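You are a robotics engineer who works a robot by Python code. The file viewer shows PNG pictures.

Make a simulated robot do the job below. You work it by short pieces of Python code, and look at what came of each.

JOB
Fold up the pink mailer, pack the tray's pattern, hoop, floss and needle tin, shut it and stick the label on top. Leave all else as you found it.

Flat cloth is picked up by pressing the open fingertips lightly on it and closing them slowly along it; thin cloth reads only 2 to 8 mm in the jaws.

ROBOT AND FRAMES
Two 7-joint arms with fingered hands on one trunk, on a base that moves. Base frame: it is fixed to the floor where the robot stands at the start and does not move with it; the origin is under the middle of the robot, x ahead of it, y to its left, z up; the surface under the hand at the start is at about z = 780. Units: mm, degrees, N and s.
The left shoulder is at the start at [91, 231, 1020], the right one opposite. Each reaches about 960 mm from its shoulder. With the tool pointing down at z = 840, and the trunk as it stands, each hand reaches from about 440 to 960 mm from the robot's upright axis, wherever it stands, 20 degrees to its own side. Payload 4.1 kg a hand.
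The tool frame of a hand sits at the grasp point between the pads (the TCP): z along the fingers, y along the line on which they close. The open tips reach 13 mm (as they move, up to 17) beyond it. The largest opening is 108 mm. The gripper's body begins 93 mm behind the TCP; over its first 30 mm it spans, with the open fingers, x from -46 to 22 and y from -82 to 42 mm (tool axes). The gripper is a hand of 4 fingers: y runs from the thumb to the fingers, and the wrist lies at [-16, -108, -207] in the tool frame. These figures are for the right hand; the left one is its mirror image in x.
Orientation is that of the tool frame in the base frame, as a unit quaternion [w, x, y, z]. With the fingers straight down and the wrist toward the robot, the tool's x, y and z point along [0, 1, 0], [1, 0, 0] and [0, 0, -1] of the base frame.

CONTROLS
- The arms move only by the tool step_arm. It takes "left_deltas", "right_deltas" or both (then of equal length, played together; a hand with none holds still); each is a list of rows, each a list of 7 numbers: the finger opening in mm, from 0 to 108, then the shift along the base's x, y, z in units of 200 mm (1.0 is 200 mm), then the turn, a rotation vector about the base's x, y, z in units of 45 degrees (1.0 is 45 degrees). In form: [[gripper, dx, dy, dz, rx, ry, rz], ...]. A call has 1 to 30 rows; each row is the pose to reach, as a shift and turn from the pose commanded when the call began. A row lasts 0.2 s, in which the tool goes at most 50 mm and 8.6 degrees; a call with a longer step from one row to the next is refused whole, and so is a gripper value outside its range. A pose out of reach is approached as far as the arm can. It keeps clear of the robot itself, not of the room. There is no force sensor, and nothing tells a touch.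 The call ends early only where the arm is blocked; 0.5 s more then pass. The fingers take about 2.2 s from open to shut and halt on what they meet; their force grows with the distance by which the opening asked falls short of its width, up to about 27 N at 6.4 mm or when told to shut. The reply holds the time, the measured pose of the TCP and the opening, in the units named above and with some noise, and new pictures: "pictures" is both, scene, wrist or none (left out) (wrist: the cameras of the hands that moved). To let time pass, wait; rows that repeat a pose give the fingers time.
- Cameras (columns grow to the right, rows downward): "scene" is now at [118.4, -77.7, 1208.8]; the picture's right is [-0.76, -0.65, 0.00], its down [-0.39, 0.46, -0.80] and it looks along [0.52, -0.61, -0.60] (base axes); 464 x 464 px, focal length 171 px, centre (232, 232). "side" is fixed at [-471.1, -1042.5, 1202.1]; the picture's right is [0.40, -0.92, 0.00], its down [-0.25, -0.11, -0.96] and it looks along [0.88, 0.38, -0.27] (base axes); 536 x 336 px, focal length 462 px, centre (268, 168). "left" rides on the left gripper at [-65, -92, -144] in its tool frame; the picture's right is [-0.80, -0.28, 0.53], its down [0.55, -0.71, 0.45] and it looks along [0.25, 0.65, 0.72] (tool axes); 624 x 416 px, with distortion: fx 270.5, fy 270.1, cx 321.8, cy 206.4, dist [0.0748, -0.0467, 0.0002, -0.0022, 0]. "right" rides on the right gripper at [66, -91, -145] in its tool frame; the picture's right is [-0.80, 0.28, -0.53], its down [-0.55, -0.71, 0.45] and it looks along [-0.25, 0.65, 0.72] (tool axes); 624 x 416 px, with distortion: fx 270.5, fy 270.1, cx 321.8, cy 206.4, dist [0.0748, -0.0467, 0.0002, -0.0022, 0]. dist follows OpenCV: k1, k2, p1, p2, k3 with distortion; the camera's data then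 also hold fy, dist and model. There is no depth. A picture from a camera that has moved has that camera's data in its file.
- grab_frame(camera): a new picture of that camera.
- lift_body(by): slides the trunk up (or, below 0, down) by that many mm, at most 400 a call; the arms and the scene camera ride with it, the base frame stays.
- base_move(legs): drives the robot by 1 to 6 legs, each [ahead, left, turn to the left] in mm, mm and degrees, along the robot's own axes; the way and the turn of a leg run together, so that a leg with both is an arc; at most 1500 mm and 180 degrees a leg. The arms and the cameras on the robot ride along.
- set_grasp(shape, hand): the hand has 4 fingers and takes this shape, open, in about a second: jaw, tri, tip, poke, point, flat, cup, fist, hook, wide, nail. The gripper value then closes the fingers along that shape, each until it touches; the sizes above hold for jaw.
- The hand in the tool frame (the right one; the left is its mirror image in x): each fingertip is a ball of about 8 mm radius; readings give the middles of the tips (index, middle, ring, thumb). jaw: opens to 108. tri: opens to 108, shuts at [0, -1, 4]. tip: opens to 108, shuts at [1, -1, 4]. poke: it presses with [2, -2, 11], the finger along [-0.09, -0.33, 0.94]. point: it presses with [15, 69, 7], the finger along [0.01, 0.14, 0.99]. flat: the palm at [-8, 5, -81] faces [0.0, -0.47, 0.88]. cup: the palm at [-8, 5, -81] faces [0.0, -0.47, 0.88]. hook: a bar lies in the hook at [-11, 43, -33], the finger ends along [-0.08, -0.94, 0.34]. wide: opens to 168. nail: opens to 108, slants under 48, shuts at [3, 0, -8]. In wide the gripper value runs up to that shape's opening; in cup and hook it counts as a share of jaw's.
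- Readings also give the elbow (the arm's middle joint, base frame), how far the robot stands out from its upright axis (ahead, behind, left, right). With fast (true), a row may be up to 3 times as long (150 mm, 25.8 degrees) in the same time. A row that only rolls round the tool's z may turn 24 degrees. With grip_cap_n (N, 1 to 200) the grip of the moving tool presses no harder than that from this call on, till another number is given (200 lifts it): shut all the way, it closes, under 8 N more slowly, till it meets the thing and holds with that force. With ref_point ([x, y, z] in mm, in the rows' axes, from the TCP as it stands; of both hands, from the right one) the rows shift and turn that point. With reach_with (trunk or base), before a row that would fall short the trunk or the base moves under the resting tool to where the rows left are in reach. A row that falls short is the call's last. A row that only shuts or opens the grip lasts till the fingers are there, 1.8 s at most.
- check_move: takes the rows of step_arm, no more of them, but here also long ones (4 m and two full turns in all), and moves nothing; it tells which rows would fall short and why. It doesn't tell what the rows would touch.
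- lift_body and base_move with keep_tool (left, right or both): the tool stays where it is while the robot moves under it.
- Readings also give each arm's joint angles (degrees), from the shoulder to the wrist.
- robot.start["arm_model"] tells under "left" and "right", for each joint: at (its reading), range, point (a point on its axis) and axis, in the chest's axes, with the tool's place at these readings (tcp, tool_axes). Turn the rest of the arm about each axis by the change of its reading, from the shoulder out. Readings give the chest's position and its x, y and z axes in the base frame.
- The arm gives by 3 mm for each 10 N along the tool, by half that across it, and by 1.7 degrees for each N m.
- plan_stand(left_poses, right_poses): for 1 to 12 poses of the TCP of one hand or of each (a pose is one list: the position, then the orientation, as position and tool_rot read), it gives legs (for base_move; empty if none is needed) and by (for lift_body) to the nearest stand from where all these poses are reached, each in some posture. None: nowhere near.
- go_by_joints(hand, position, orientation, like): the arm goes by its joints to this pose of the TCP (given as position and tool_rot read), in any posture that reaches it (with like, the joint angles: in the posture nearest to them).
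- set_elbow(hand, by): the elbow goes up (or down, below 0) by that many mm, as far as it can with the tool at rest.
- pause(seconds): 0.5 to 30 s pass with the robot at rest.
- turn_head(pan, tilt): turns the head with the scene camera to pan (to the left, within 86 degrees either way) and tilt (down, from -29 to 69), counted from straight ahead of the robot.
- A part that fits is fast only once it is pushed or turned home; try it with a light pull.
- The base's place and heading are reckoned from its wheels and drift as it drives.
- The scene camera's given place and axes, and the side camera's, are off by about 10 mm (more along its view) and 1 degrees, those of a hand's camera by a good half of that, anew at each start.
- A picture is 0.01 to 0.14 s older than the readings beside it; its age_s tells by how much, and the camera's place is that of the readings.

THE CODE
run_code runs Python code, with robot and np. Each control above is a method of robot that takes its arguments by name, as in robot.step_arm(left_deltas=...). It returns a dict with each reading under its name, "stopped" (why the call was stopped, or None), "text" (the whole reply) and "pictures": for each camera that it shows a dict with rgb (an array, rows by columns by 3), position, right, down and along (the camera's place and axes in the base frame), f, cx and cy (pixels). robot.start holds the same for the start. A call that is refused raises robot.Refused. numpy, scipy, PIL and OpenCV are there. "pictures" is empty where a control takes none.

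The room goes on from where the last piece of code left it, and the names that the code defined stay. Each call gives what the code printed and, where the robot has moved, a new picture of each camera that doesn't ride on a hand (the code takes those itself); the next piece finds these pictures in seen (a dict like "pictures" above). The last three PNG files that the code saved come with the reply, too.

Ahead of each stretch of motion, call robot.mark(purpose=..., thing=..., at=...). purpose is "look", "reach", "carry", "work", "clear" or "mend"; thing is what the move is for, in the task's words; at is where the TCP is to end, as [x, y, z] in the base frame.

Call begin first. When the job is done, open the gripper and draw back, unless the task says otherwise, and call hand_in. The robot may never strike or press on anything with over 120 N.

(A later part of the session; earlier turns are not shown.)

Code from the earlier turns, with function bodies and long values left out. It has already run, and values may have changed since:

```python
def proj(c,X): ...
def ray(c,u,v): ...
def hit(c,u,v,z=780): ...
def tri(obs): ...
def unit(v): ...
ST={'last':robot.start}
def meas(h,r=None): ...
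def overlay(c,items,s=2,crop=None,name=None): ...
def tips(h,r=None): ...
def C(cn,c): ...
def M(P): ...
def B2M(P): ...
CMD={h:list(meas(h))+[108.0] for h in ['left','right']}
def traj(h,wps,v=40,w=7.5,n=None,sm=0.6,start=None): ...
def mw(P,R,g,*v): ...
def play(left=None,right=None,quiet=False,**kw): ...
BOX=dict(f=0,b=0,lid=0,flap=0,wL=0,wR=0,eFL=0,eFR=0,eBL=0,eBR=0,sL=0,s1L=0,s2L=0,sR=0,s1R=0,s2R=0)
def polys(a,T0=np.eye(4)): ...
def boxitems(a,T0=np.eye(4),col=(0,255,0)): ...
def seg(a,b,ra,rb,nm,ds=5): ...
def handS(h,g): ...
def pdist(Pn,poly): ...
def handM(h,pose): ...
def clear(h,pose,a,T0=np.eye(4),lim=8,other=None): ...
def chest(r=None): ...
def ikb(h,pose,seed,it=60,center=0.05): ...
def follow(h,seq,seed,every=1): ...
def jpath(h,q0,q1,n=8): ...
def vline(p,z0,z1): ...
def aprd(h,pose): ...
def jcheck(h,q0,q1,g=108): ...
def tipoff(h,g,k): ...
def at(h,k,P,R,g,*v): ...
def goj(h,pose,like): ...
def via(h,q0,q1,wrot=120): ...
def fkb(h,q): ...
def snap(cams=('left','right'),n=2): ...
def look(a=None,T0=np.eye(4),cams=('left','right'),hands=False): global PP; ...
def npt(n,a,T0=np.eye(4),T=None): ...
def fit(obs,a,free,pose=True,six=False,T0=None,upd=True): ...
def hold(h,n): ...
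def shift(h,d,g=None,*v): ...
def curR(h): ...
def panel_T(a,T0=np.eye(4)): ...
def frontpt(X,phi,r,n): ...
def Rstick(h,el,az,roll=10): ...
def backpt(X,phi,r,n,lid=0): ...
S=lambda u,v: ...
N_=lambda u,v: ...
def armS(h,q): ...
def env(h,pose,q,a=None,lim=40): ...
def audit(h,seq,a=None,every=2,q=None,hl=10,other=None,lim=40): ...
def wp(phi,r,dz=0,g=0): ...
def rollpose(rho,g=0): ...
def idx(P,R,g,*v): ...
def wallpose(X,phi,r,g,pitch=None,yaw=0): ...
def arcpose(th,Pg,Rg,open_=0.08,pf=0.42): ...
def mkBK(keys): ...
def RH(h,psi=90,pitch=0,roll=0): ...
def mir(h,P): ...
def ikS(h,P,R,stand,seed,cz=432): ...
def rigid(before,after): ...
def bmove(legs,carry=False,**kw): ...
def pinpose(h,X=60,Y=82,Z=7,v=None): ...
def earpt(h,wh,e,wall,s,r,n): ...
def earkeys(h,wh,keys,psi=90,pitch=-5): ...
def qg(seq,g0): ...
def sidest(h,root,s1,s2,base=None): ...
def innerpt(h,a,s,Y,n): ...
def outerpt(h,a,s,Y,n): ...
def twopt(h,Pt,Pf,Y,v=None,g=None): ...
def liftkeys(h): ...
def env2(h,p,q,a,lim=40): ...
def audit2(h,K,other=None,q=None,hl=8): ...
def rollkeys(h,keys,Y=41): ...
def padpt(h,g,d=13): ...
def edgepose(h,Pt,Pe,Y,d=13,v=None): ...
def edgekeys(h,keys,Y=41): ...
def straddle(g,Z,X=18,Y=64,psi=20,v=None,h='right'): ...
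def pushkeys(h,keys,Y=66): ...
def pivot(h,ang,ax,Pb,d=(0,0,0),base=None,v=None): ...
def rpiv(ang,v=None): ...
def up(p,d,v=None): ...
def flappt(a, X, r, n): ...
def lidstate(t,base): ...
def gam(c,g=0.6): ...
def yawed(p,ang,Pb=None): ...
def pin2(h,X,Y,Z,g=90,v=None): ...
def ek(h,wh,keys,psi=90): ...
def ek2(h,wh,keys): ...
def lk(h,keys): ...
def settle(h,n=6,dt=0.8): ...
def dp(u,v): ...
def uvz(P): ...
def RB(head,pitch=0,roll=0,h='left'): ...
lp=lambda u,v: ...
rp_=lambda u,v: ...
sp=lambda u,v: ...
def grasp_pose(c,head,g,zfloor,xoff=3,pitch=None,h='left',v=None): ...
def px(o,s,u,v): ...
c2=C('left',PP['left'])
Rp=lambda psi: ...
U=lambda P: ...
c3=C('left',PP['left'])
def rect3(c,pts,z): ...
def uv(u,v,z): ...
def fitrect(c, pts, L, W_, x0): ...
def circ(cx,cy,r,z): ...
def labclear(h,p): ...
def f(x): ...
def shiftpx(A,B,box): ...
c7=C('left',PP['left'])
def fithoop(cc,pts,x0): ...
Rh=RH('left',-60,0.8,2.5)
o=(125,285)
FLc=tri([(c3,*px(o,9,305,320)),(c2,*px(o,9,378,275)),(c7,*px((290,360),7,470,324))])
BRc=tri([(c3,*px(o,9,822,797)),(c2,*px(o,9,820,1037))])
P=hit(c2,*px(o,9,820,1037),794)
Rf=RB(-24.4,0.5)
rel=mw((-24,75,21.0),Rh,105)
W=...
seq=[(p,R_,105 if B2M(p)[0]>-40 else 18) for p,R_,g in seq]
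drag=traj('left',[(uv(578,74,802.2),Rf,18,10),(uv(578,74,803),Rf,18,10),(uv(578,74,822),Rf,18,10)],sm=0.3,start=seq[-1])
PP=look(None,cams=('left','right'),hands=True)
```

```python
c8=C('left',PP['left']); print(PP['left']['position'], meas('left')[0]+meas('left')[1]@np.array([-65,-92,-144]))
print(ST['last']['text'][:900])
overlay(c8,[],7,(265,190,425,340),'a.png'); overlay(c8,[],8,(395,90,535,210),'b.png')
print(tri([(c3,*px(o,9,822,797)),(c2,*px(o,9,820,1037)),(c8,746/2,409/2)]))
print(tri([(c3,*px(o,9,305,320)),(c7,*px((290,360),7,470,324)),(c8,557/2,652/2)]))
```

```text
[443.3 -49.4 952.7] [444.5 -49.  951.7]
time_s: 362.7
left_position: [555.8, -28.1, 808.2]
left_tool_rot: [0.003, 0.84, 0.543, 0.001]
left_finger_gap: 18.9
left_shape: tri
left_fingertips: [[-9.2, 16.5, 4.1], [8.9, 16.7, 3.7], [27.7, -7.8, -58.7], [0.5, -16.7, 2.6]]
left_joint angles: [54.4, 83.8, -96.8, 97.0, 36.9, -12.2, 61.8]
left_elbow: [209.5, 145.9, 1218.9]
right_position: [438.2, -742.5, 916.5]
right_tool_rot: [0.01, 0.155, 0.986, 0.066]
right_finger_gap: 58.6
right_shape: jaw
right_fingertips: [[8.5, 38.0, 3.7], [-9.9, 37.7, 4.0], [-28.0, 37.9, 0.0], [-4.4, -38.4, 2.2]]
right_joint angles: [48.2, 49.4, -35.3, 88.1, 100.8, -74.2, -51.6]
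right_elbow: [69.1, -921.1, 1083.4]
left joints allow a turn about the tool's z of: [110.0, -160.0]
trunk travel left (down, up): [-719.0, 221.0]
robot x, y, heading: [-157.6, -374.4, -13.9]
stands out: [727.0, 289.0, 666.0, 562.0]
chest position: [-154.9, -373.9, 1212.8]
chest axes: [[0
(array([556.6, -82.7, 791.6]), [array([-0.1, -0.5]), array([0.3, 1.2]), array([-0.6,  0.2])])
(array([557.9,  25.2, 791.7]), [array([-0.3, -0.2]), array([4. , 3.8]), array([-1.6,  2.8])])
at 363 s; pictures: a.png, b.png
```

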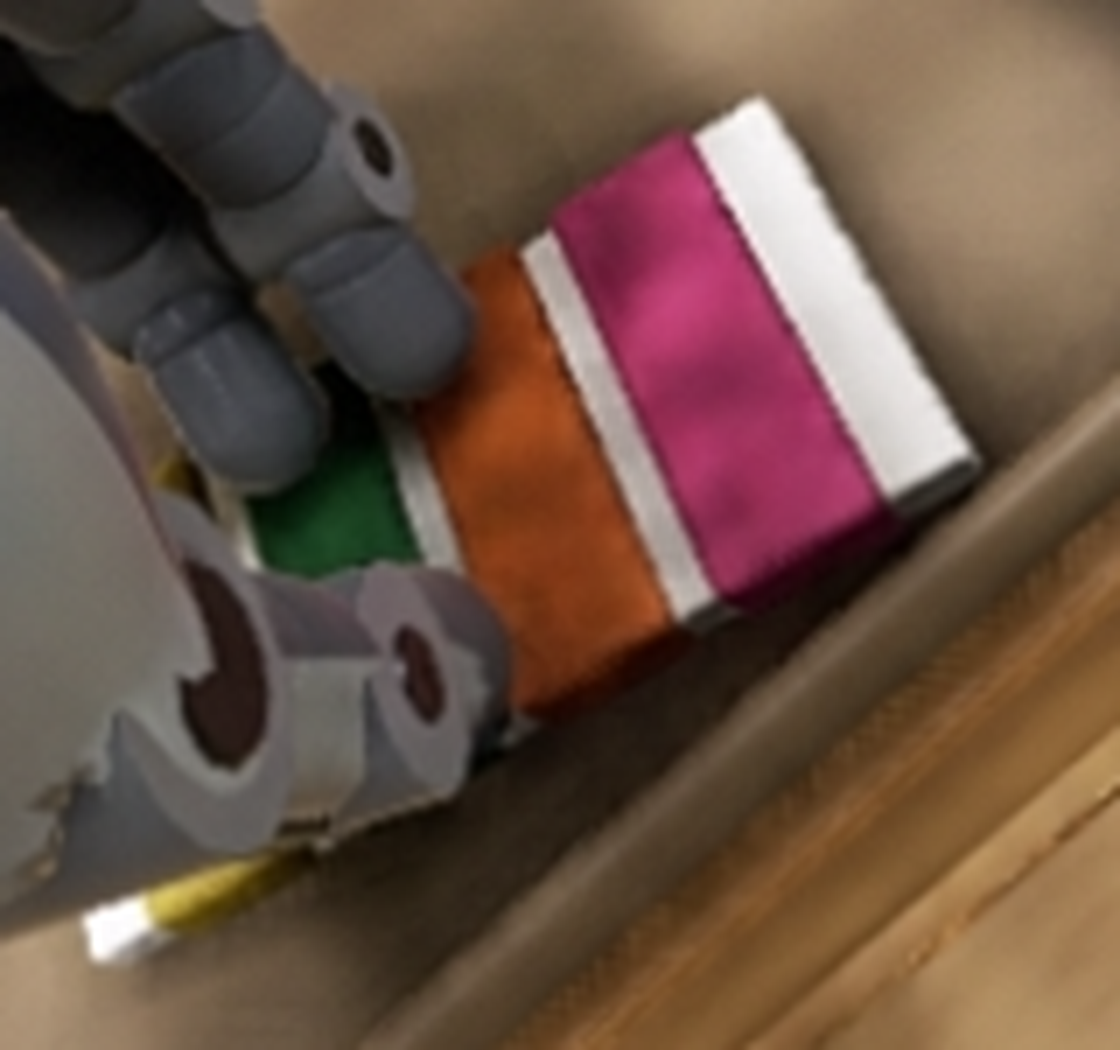

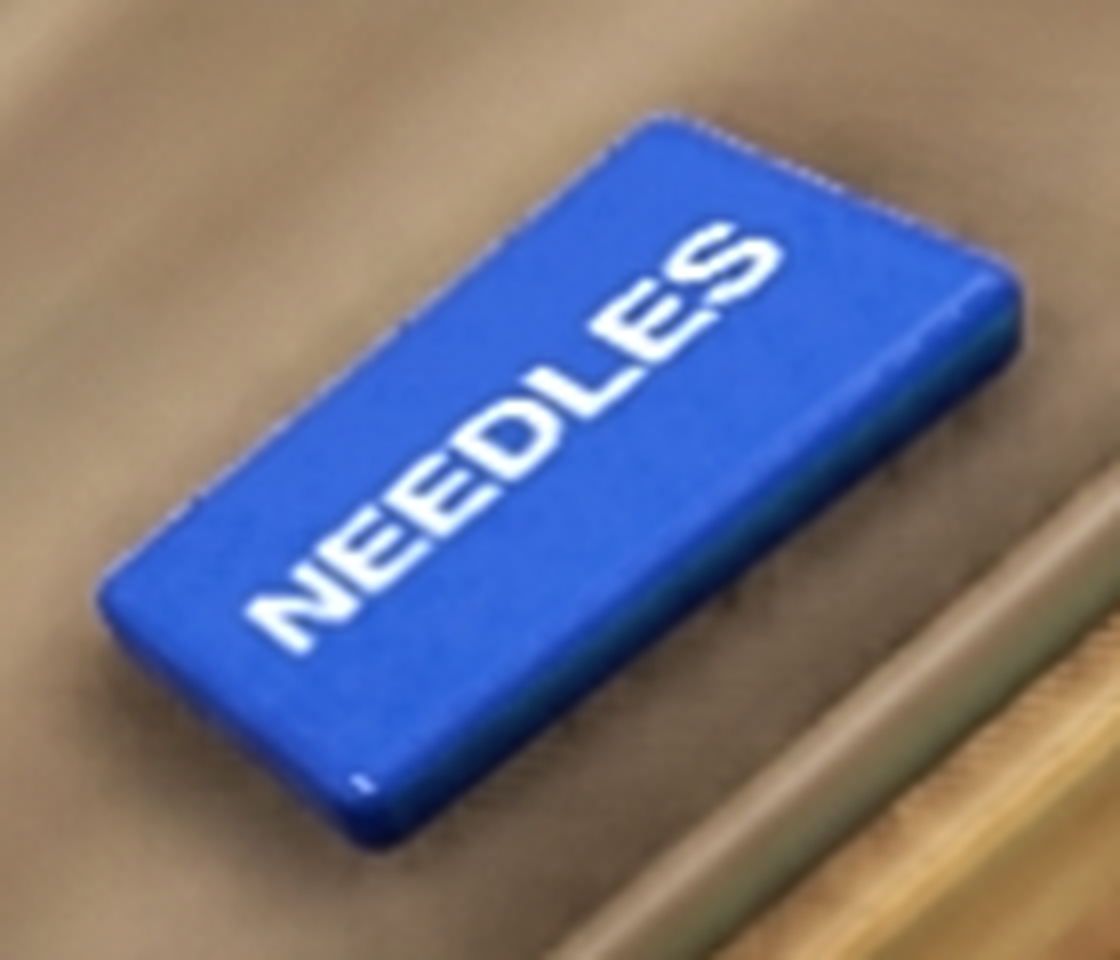

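```python
robot.mark(purpose='work',thing='floss',at=uv(578,74,806).round().tolist())
d1=[(uv(550,89,805.5),Rf,18)]+traj('left',[(uv(578,74,806),Rf,18,9)],sm=0.3,start=(uv(550,89,806),Rf,18))
play(left=d1); print(tips('left'))
PP=look(None,cams=('left',),hands=True)
```

```text
left M [-482.8   16.8   29.1] err [-0.6 -1.   3.5] rot 0.4 gap 18.9 q [59, 80, -100, 94, 42, -13, 59] elb [-570. -364.  435.]
right M [226.3  46.3 136.4] err [0.1 1.  1.4] rot 0.4 gap 58.6 q [48, 50, -35, 88, 101, -74, -52] elb [ 488. -269.  303.]
[[591.1 -62.2 805.4]
 [598.8 -45.8 805.8]
 [583.6 -18.4 869.4]
 [558.5 -35.9 805.8]]
at 364 s; pictures: scene, side, a.png
```

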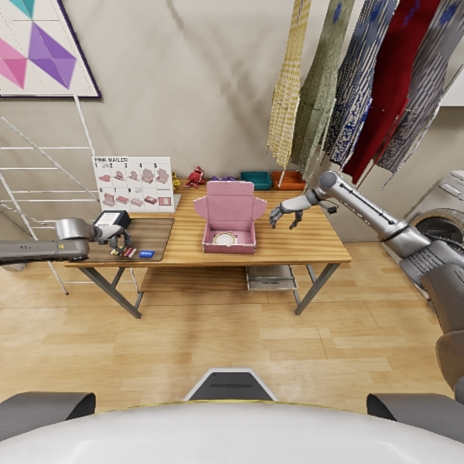

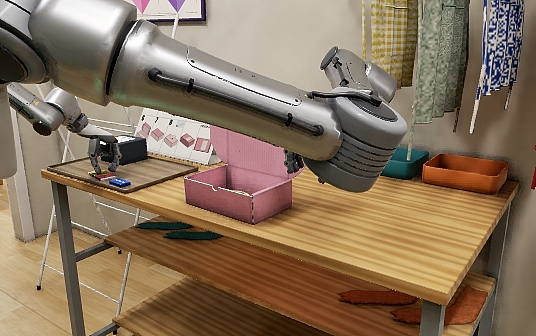

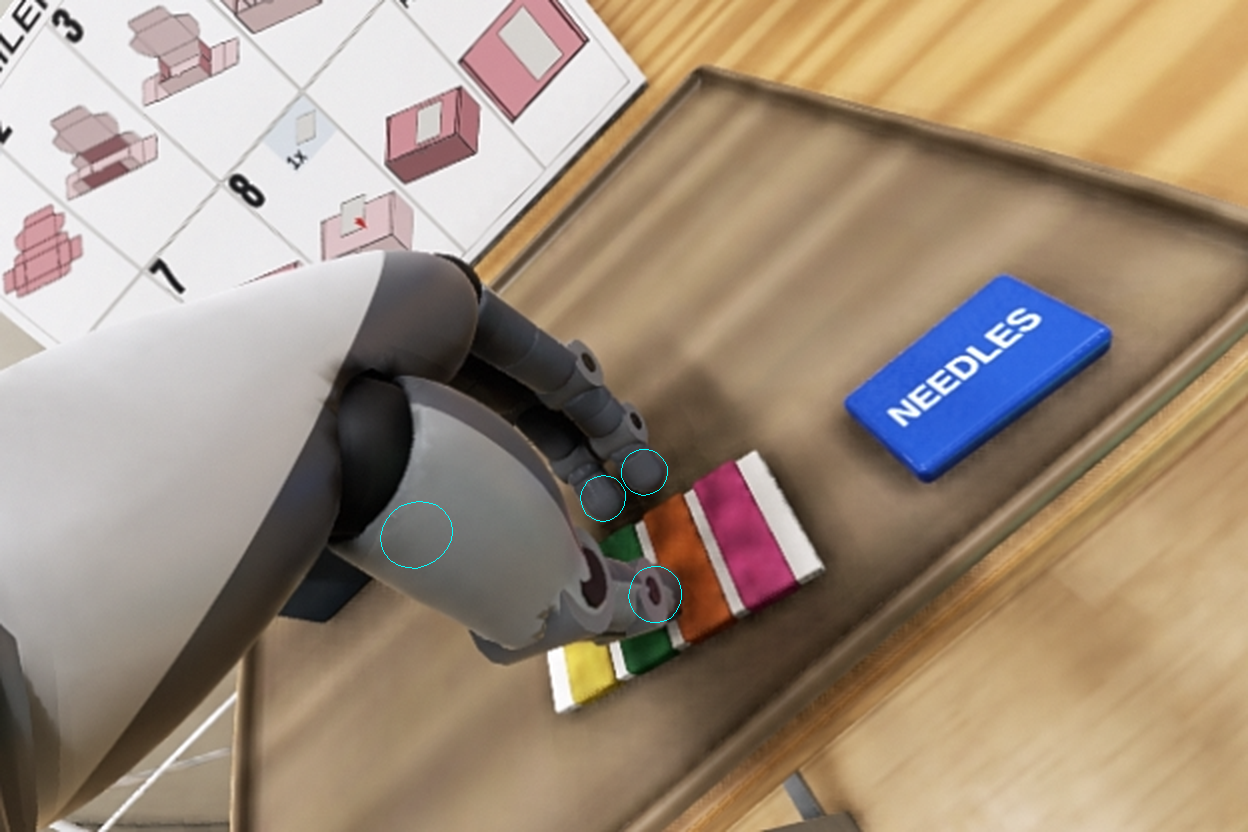

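```python
c9=C('left',PP['left'])
fc=rect3(c9,[(824,567),(756,451),(557,711)],791.6)
print([uvz(hit(c9,u/2,v/2,791.6)) for u,v in [(824,567),(756,451),(557,711)]])
robot.mark(purpose='reach',thing='floss',at=[round(fc[0]),round(fc[1]),800])
play(left=[(uv(578,74,812),Rf,18),(np.r_[fc[:2],820],Rf,18),(np.r_[fc[:2],822],Rf,18)],quiet=True)
r=robot.set_grasp(shape='nail',hand='left'); ST['last']=r; CMD['left'][2]=108; print(r['left_finger_gap'],r['left_fingertips'])
play(left=[(np.r_[fc[:2],822],Rf,53)]); print(ST['last']['left_fingertips'],tips('left'))
PP=look(None,cams=('left',),hands=True)
overlay(C('side',PP['side']),[],16,(70,130,150,195),'b.png')
```

```text
sides 44.3 99.5 headings -23.9 64.7 centre [570.  -37.1 791.6] [565.2  82.3 791.6]
[array([532. ,  38.4, 791.6]), array([575.4,  29.3, 791.6]), array([554.9, 135.3, 791.6])]
105.4 [[-1.9, 59.1, 3.9], [10.4, -2.8, -49.1], [27.5, -8.3, -59.9], [6.7, -59.7, 1.1]]
left M [-491.7    4.8   40.8] err [-1.6  0.  -0.8] rot 0.4 gap 52.5 q [59, 83, -100, 97, 42, -13, 59] elb [-576. -380.  448.]
right M [226.7  46.  136. ] err [0.5 0.7 1. ] rot 0.4 gap 58.6 q [48, 50, -35, 88, 101, -74, -52] elb [ 487. -269.  300.]
[[0.2, 33.9, -5.0], [9.5, -4.5, -50.7], [27.2, -6.7, -60.3], [1.4, -35.5, -5.4]] [[601.4 -49.2 826.3]
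 [570.1 -24.8 871.9]
 [575.3  -7.7 881.4]
 [538.6 -19.6 826.5]]
at 369 s; pictures: scene, side, a.png, b.png
```

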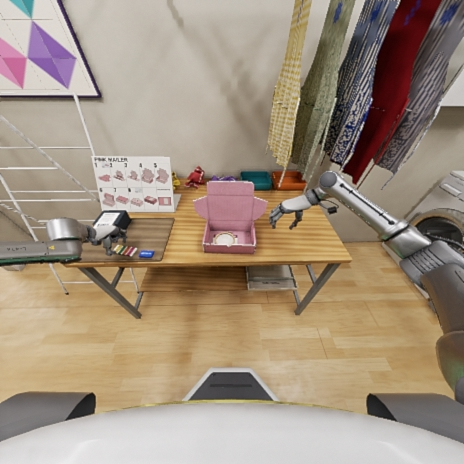

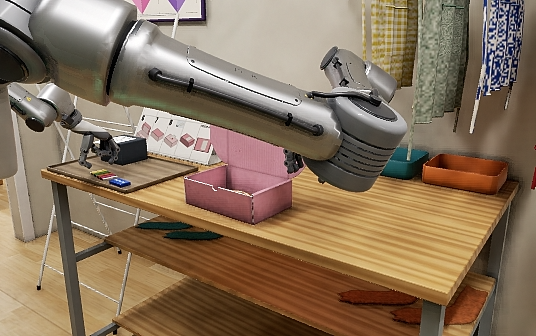

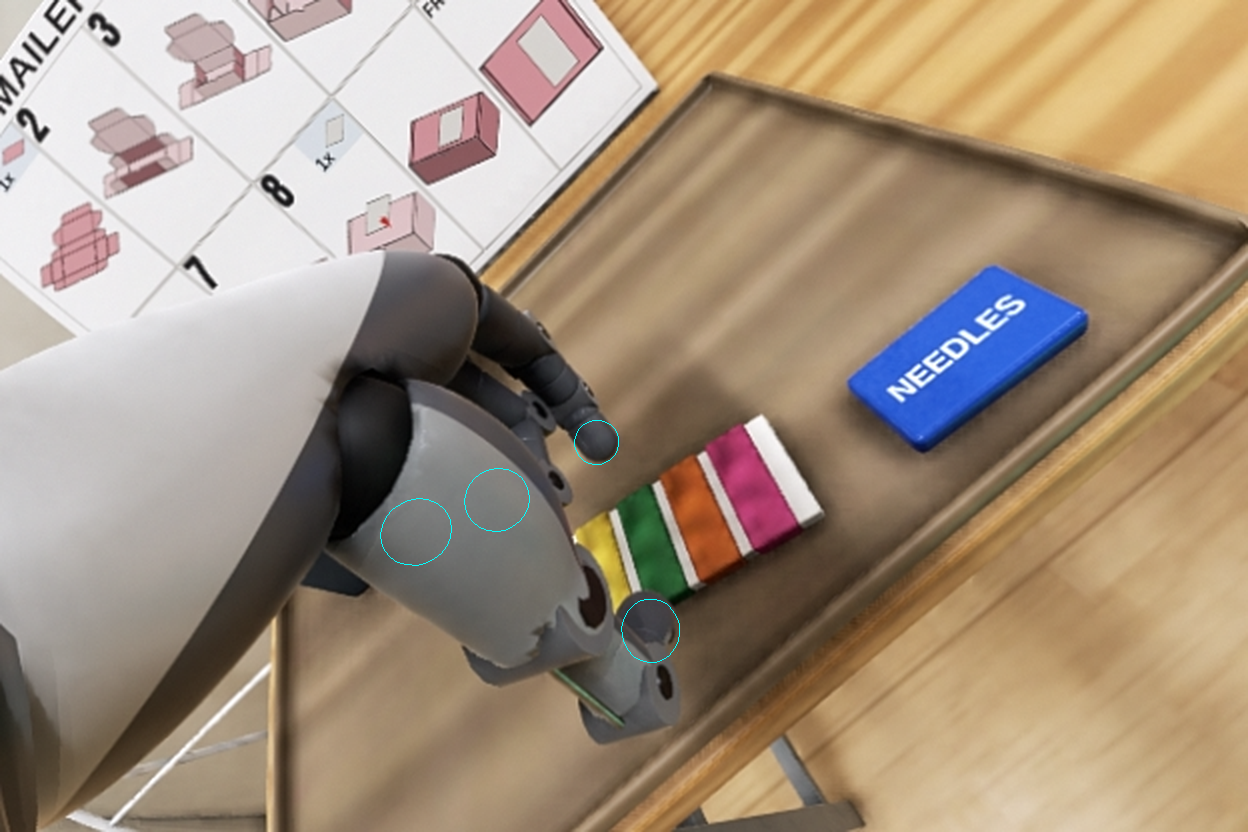

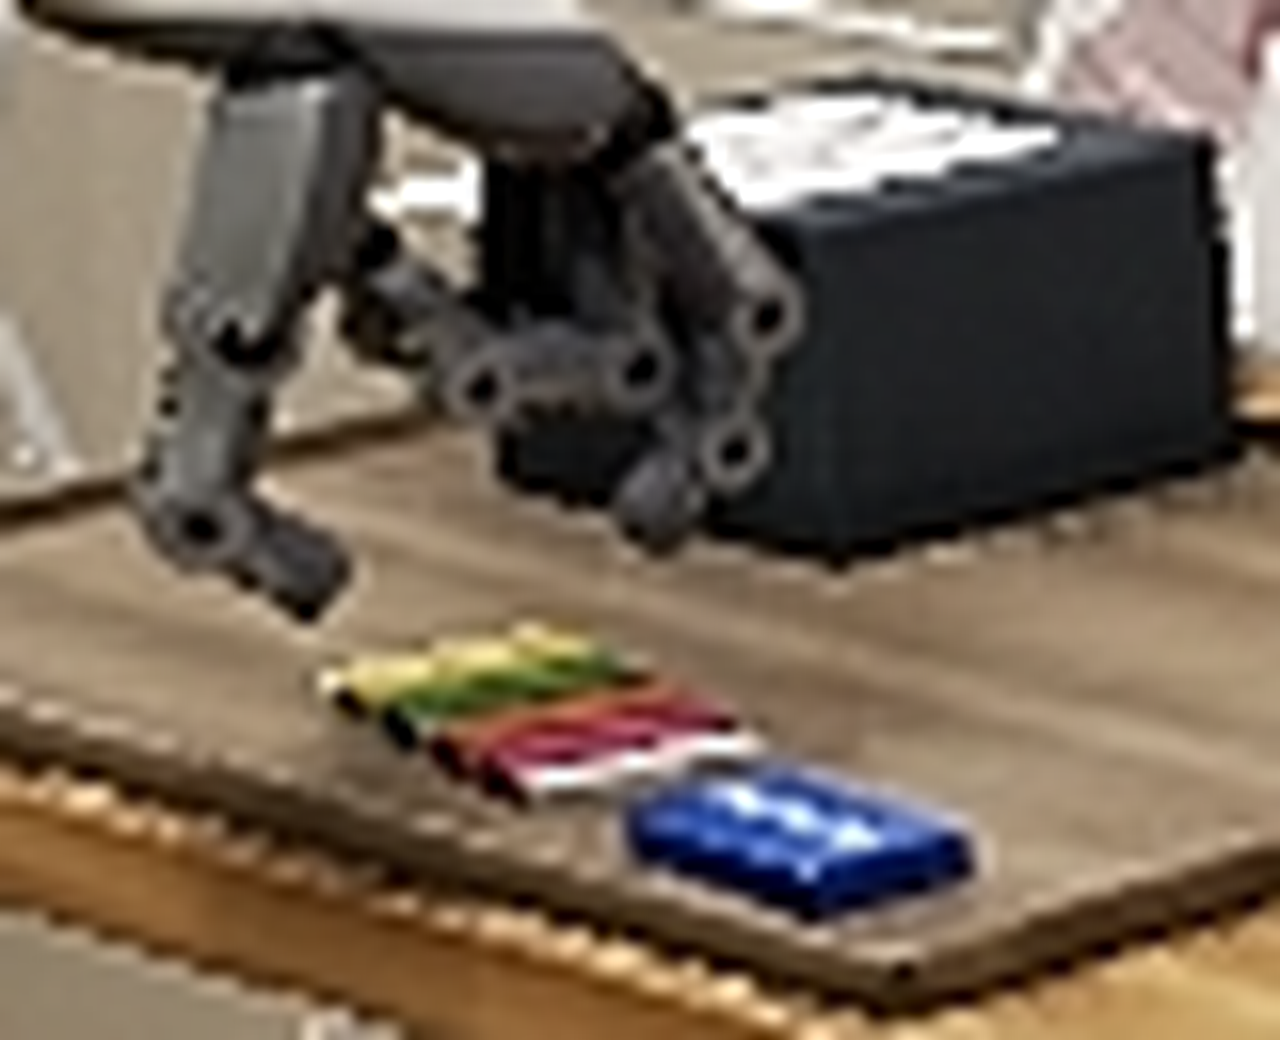

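```python
c10=C('left',PP['left'])
A_,B_=hit(c10,823/2,513/2,791.6),hit(c10,761/2,415/2,791.6); d_=unit(B_-A_); n_=np.array([-d_[1],d_[0],0]); fc2=(A_+B_)/2+n_*49.8; print(fc,fc2,np.linalg.norm(A_-B_),np.degrees(np.arctan2(d_[1],d_[0])))
fcm=(fc+fc2)/2; Rf=RB(-24.5,0)
pg=np.r_[fcm[:2]+Rf[:2,1]*1.2-Rf[:2,0]*0.5,791.0]
play(left=traj('left',[(np.r_[pg[:2],806],Rf,49,12),(np.r_[pg[:2],795],Rf,49,8)])[:-1]+[(np.r_[pg[:2],795],Rf,49)] if False else [(p,R_,49) for p,R_,g in traj('left',[(np.r_[pg[:2],806],Rf,49,12),(np.r_[pg[:2],790],Rf,49,6)])])
print(ST['last']['left_fingertips'],tips('left'))
PP=look(None,cams=('left',),hands=True)
overlay(C('side',PP['side']),[],16,(70,130,150,195),'b.png')
```

```text
[570.  -37.1 791.6] [575.1 -40.1 791.6] 45.202978726569626 -23.725687849782236
left M [-488.4    8.3    9.6] err [ 0.1 -0.4  0. ] rot 0.4 gap 48.5 q [55, 80, -97, 93, 39, -13, 60] elb [-570. -371.  421.]
right M [226.7  45.9 136. ] err [0.5 0.6 1. ] rot 0.4 gap 58.6 q [48, 50, -35, 88, 101, -74, -52] elb [ 487. -269.  300.]
[[0.0, 32.2, -7.2], [8.9, -3.9, -51.5], [27.3, -7.8, -59.9], [1.7, -32.9, -7.9]] [[602.4 -52.7 797.1]
 [573.3 -29.9 841.5]
 [577.3 -11.5 849.9]
 [543.7 -24.5 798. ]]
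at 371 s; pictures: scene, side, a.png, b.png
```

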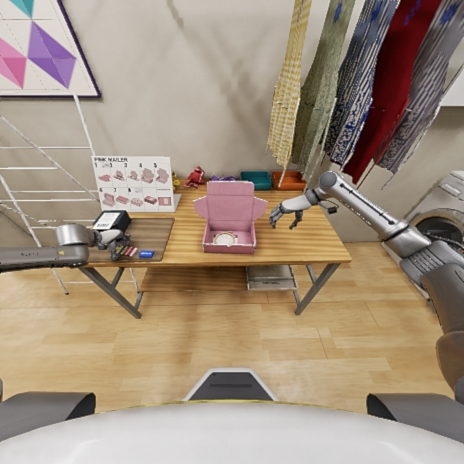

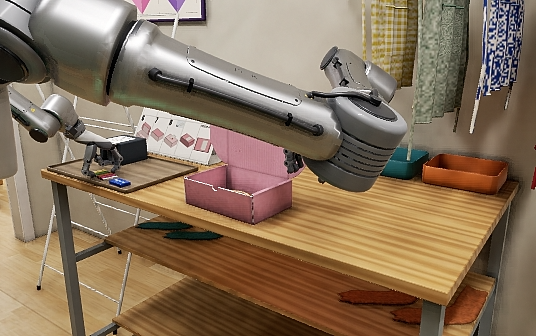

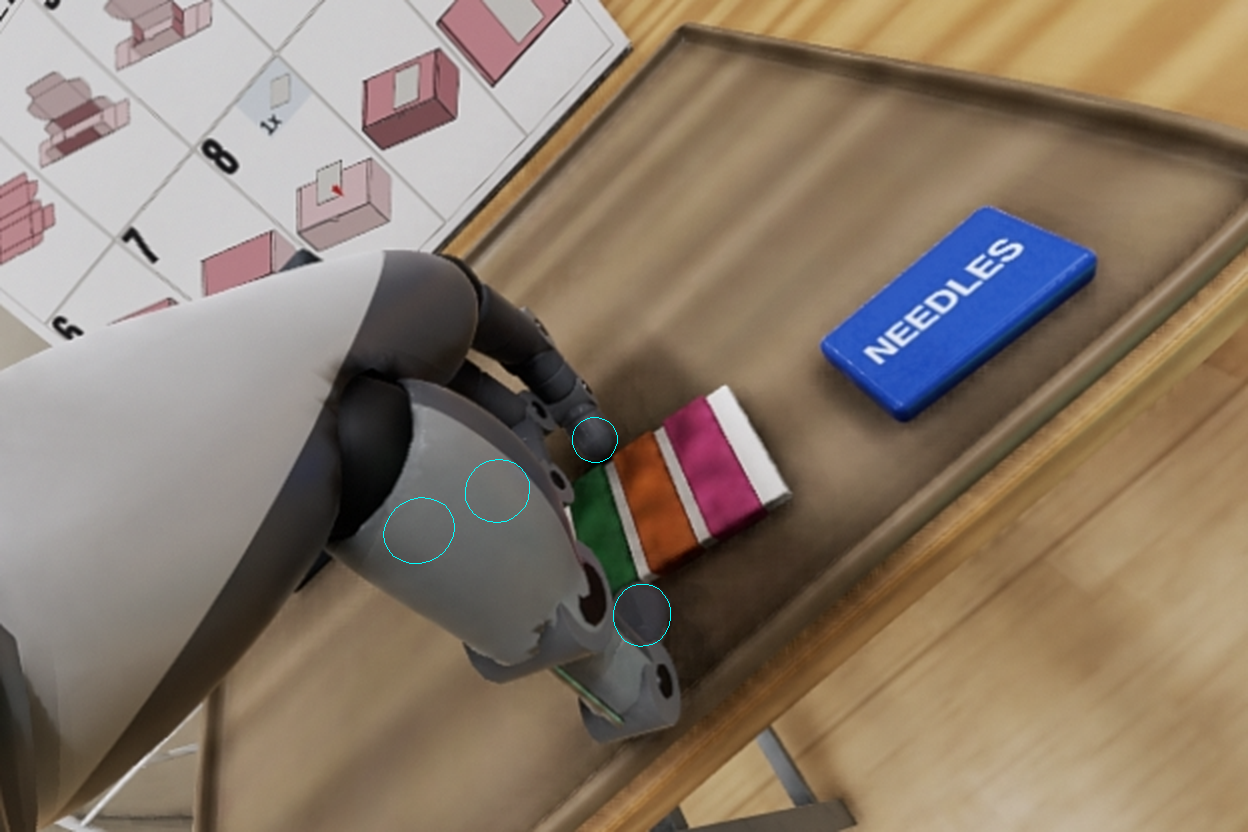

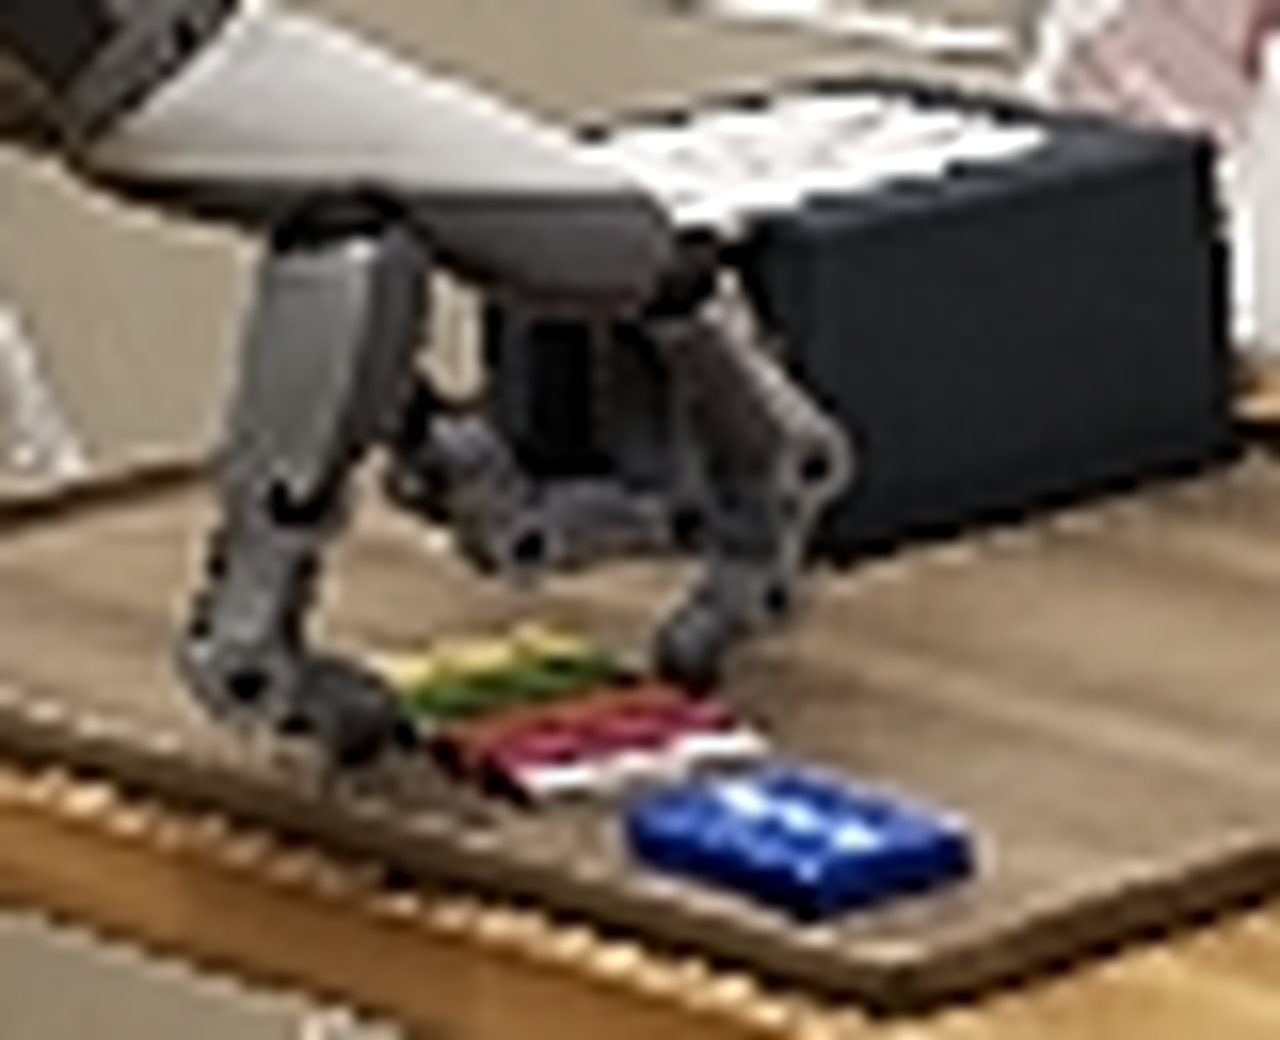

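```python
pg=np.r_[pg[:2],786.8]
play(left=[(pg+[0,0,1.5],Rf,49),(pg,Rf,49)]); print(tips('left')[[0,3]])
play(left=[(pg,Rf,0)],grip_cap_n=5); print(ST['last']['left_fingertips'],tips('left')[[0,3]])
PP=look(None,cams=('left',),hands=True)
overlay(C('side',PP['side']),[],16,(70,130,150,195),'b.png')
```

```text
left M [-488.2    9.8    7.6] err [0.2 1.1 1.2] rot 0.4 gap 48.1 q [54, 79, -97, 93, 39, -13, 60] elb [-572. -371.  420.]
right M [226.7  46.  136. ] err [0.5 0.7 1. ] rot 0.4 gap 58.6 q [48, 50, -35, 88, 101, -74, -52] elb [ 487. -269.  300.]
[[603.7 -53.1 795.8]
 [545.1 -25.  796. ]]
left M [-488.1    9.6    7.4] err [0.4 0.9 1. ] rot 0.4 gap 43.2 q [54, 79, -97, 93, 39, -13, 60] elb [-572. -371.  420.]
right M [226.7  46.  135.9] err [0.5 0.7 0.9] rot 0.4 gap 58.6 q [48, 50, -35, 88, 101, -74, -52] elb [ 487. -269.  300.]
[[0.7, 29.0, -8.6], [8.6, -3.8, -56.0], [26.9, -6.9, -63.6], [1.6, -29.9, -9.3]] [[601.  -51.4 796.3]
 [547.6 -26.4 797.2]]
at 372 s; pictures: scene, side, a.png, b.png
```

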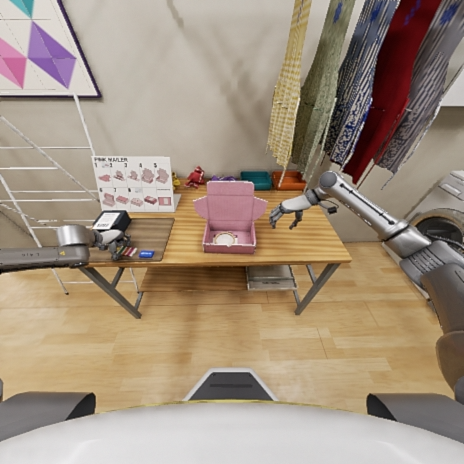

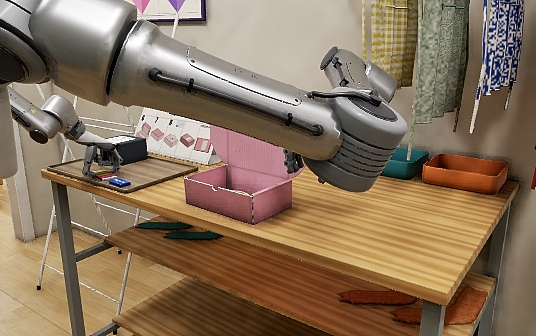

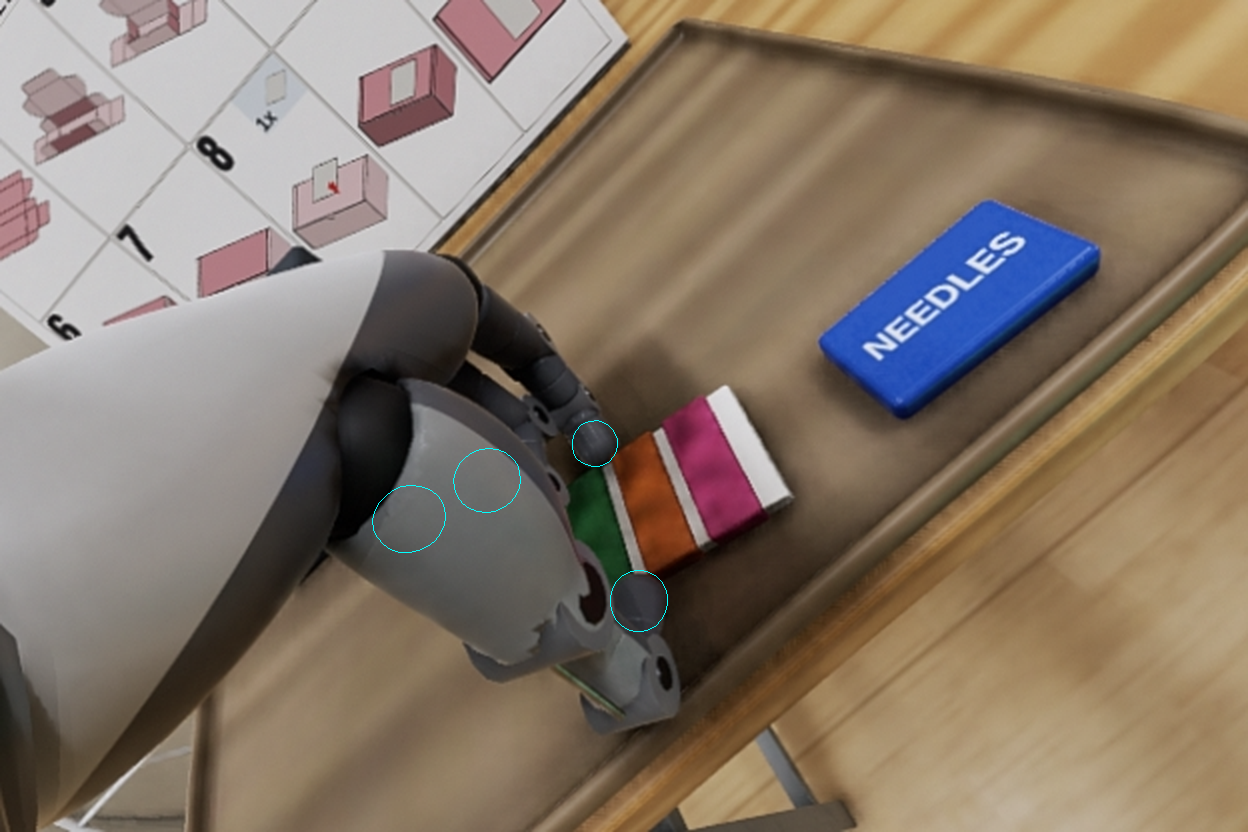

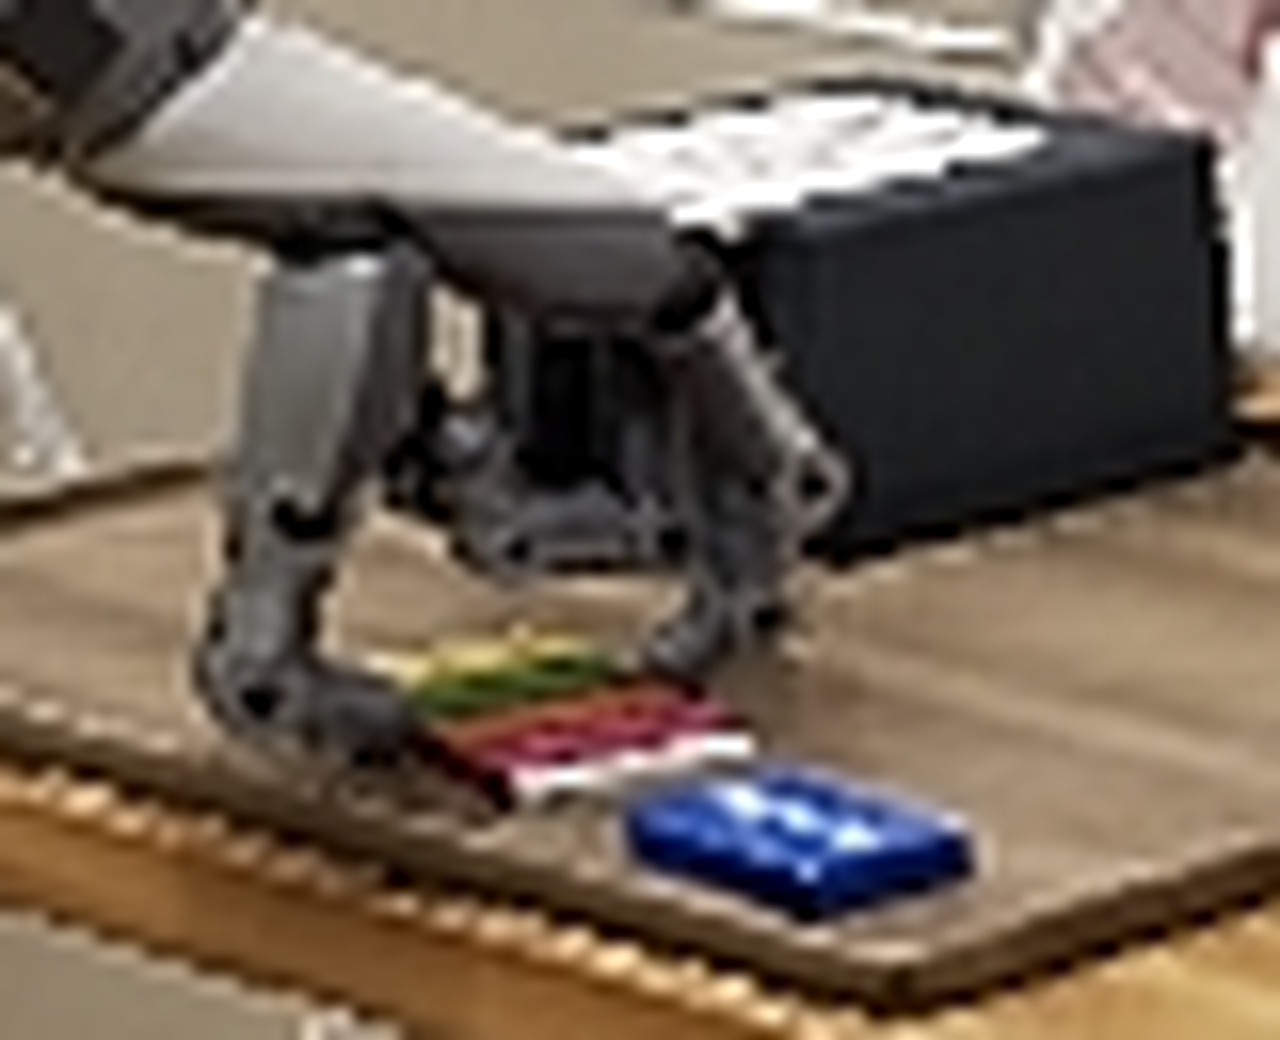

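```python
robot.mark(purpose='carry',thing='floss',at=M((-25,75,30)).round().tolist())
play(left=[(pg+[0,0,z],Rf,0) for z in (0,0,3,10,18)]); print(ST['last']['left_fingertips'],tips('left')[[0,3]])
A1=snap(('left',),2)['left']['rgb'].astype(float).mean(2)
r=robot.pause(seconds=0.8); ST['last']=r; print(r['left_finger_gap'],r['left_fingertips'])
PP=look(None,cams=('left',),hands=True); A2=PP['left']['rgb'].astype(float).mean(2)
try: print(shiftpx(A1,A2,(325,205,385,262)))
except Exception as e: print(e)
overlay(C('side',PP['side']),[],16,(70,130,150,195),'b.png')
```

```text
left M [-488.9    9.1   25.8] err [-0.4  0.4  1.4] rot 0.3 gap 43.0 q [58, 81, -99, 95, 41, -13, 59] elb [-574. -370.  436.]
right M [226.8  45.9 136. ] err [0.6 0.6 1. ] rot 0.4 gap 58.6 q [48, 50, -35, 88, 101, -74, -52] elb [ 487. -269.  300.]
[[-1.0, 28.8, -8.0], [8.8, -3.0, -61.3], [28.1, -6.1, -69.3], [1.6, -29.9, -9.3]] [[599.8 -52.  814.1]
 [547.3 -25.5 815.6]]
43.0 [[-1.0, 28.8, -8.0], [8.8, -3.0, -61.3], [28.1, -6.1, -69.3], [1.6, -29.9, -9.3]]
[-0. -0.]
at 375 s; pictures: scene, side, a.png, b.png
```

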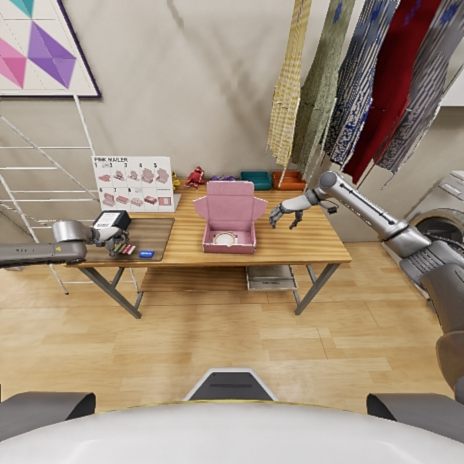

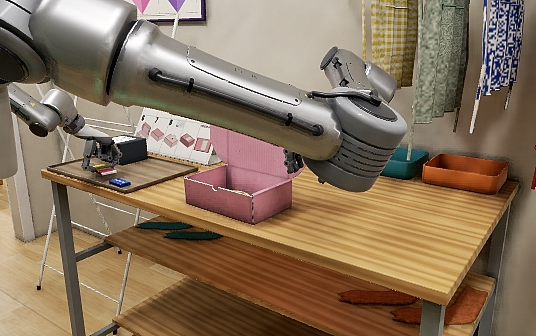

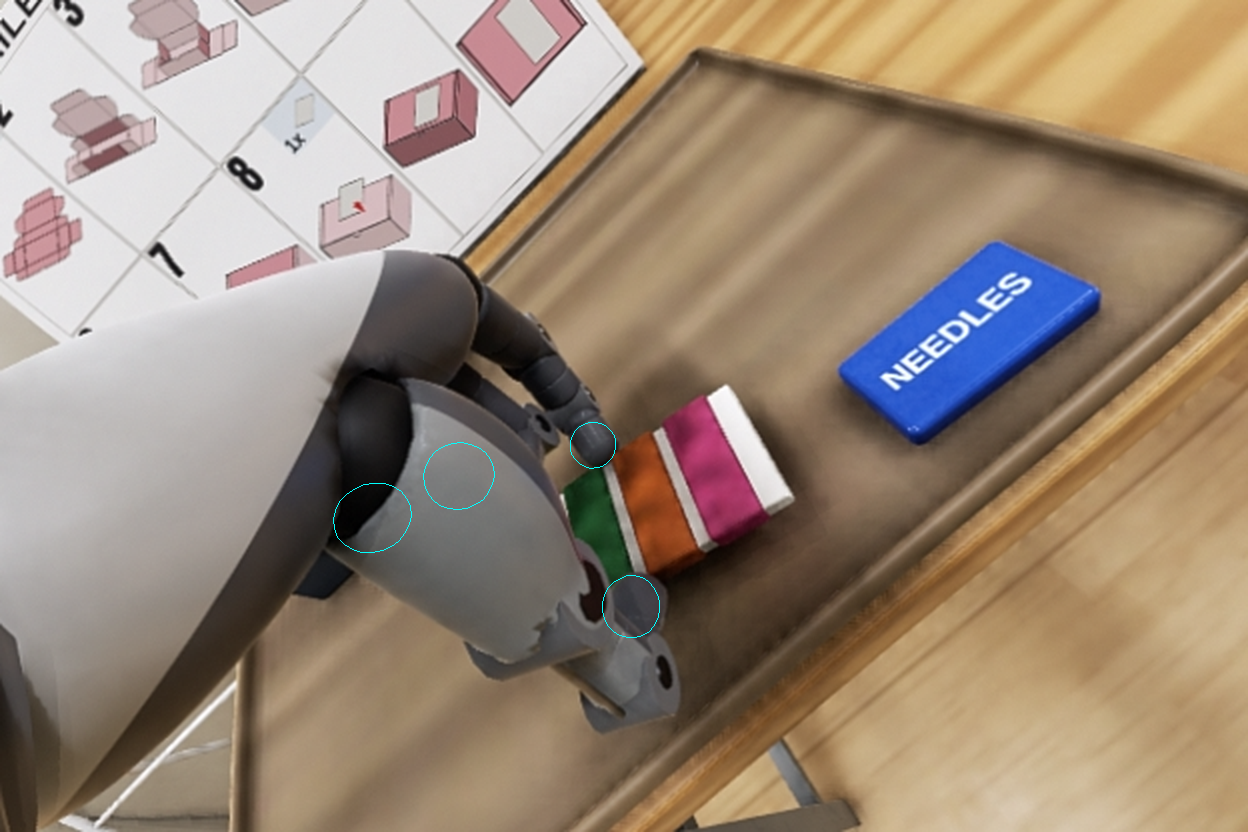

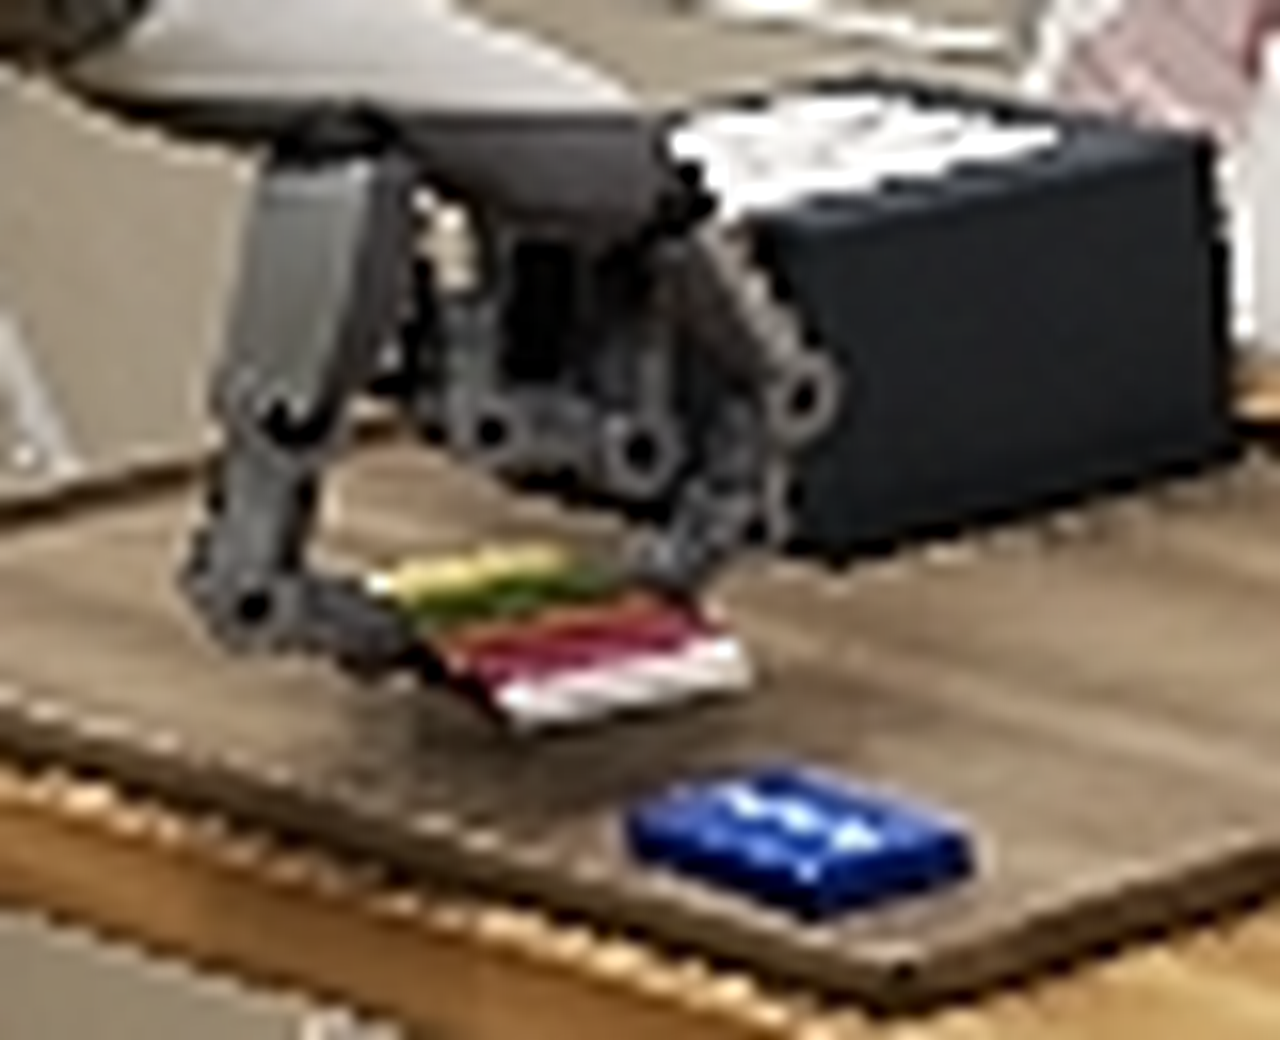

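```python
cl=C('left',PP['left']); cs=C('side',PP['side']); p_,R_=meas('left')
def onplane(cc,u,v,xx=0):
    d=ray(cc,u,v); o_=np.asarray(cc['position']); t=(xx-(o_-p_)@R_[:,0])/(d@R_[:,0]); return ((o_+d*t-p_)@R_).round(1)
print('thumb IP',onplane(cl,662/2,672/2,-8),'outer',onplane(cl,660/2,724/2,0),onplane(cl,600/2,732/2,8))
for nm,u,v,xx in [('thIP',255,607,-8),('thumb back',185,580,0),('thMCP back',215,380,0),('PIP',803,393,-9),('PIP back',838,390,-9),('tip th',385,640,0),('tip ix',665,560,0)]: print(nm,onplane(cs,70+u/16,130+v/16,xx))
cr=C('right',PP['right']); overlay(cr,[('line',M(circ(-25,75,49.5,18)),(0,255,0))],6,(240,90,400,230),'a.png')
```

```text
thumb IP [ -8.  -53.  -21.9] outer [ -0.  -60.3 -14.6] [  8.  -59.2 -27. ]
thIP [ -8.  -51.5 -18.1]
thumb back [ -0.  -60.7 -23.4]
thMCP back [ -0.  -51.1 -59.7]
PIP [ -9.   57.  -40.3]
PIP back [ -9.   64.1 -39.7]
tip th [  0.  -25.2  -4.9]
tip ix [  0.   30.3 -10. ]
at 375 s; pictures: a.png
```

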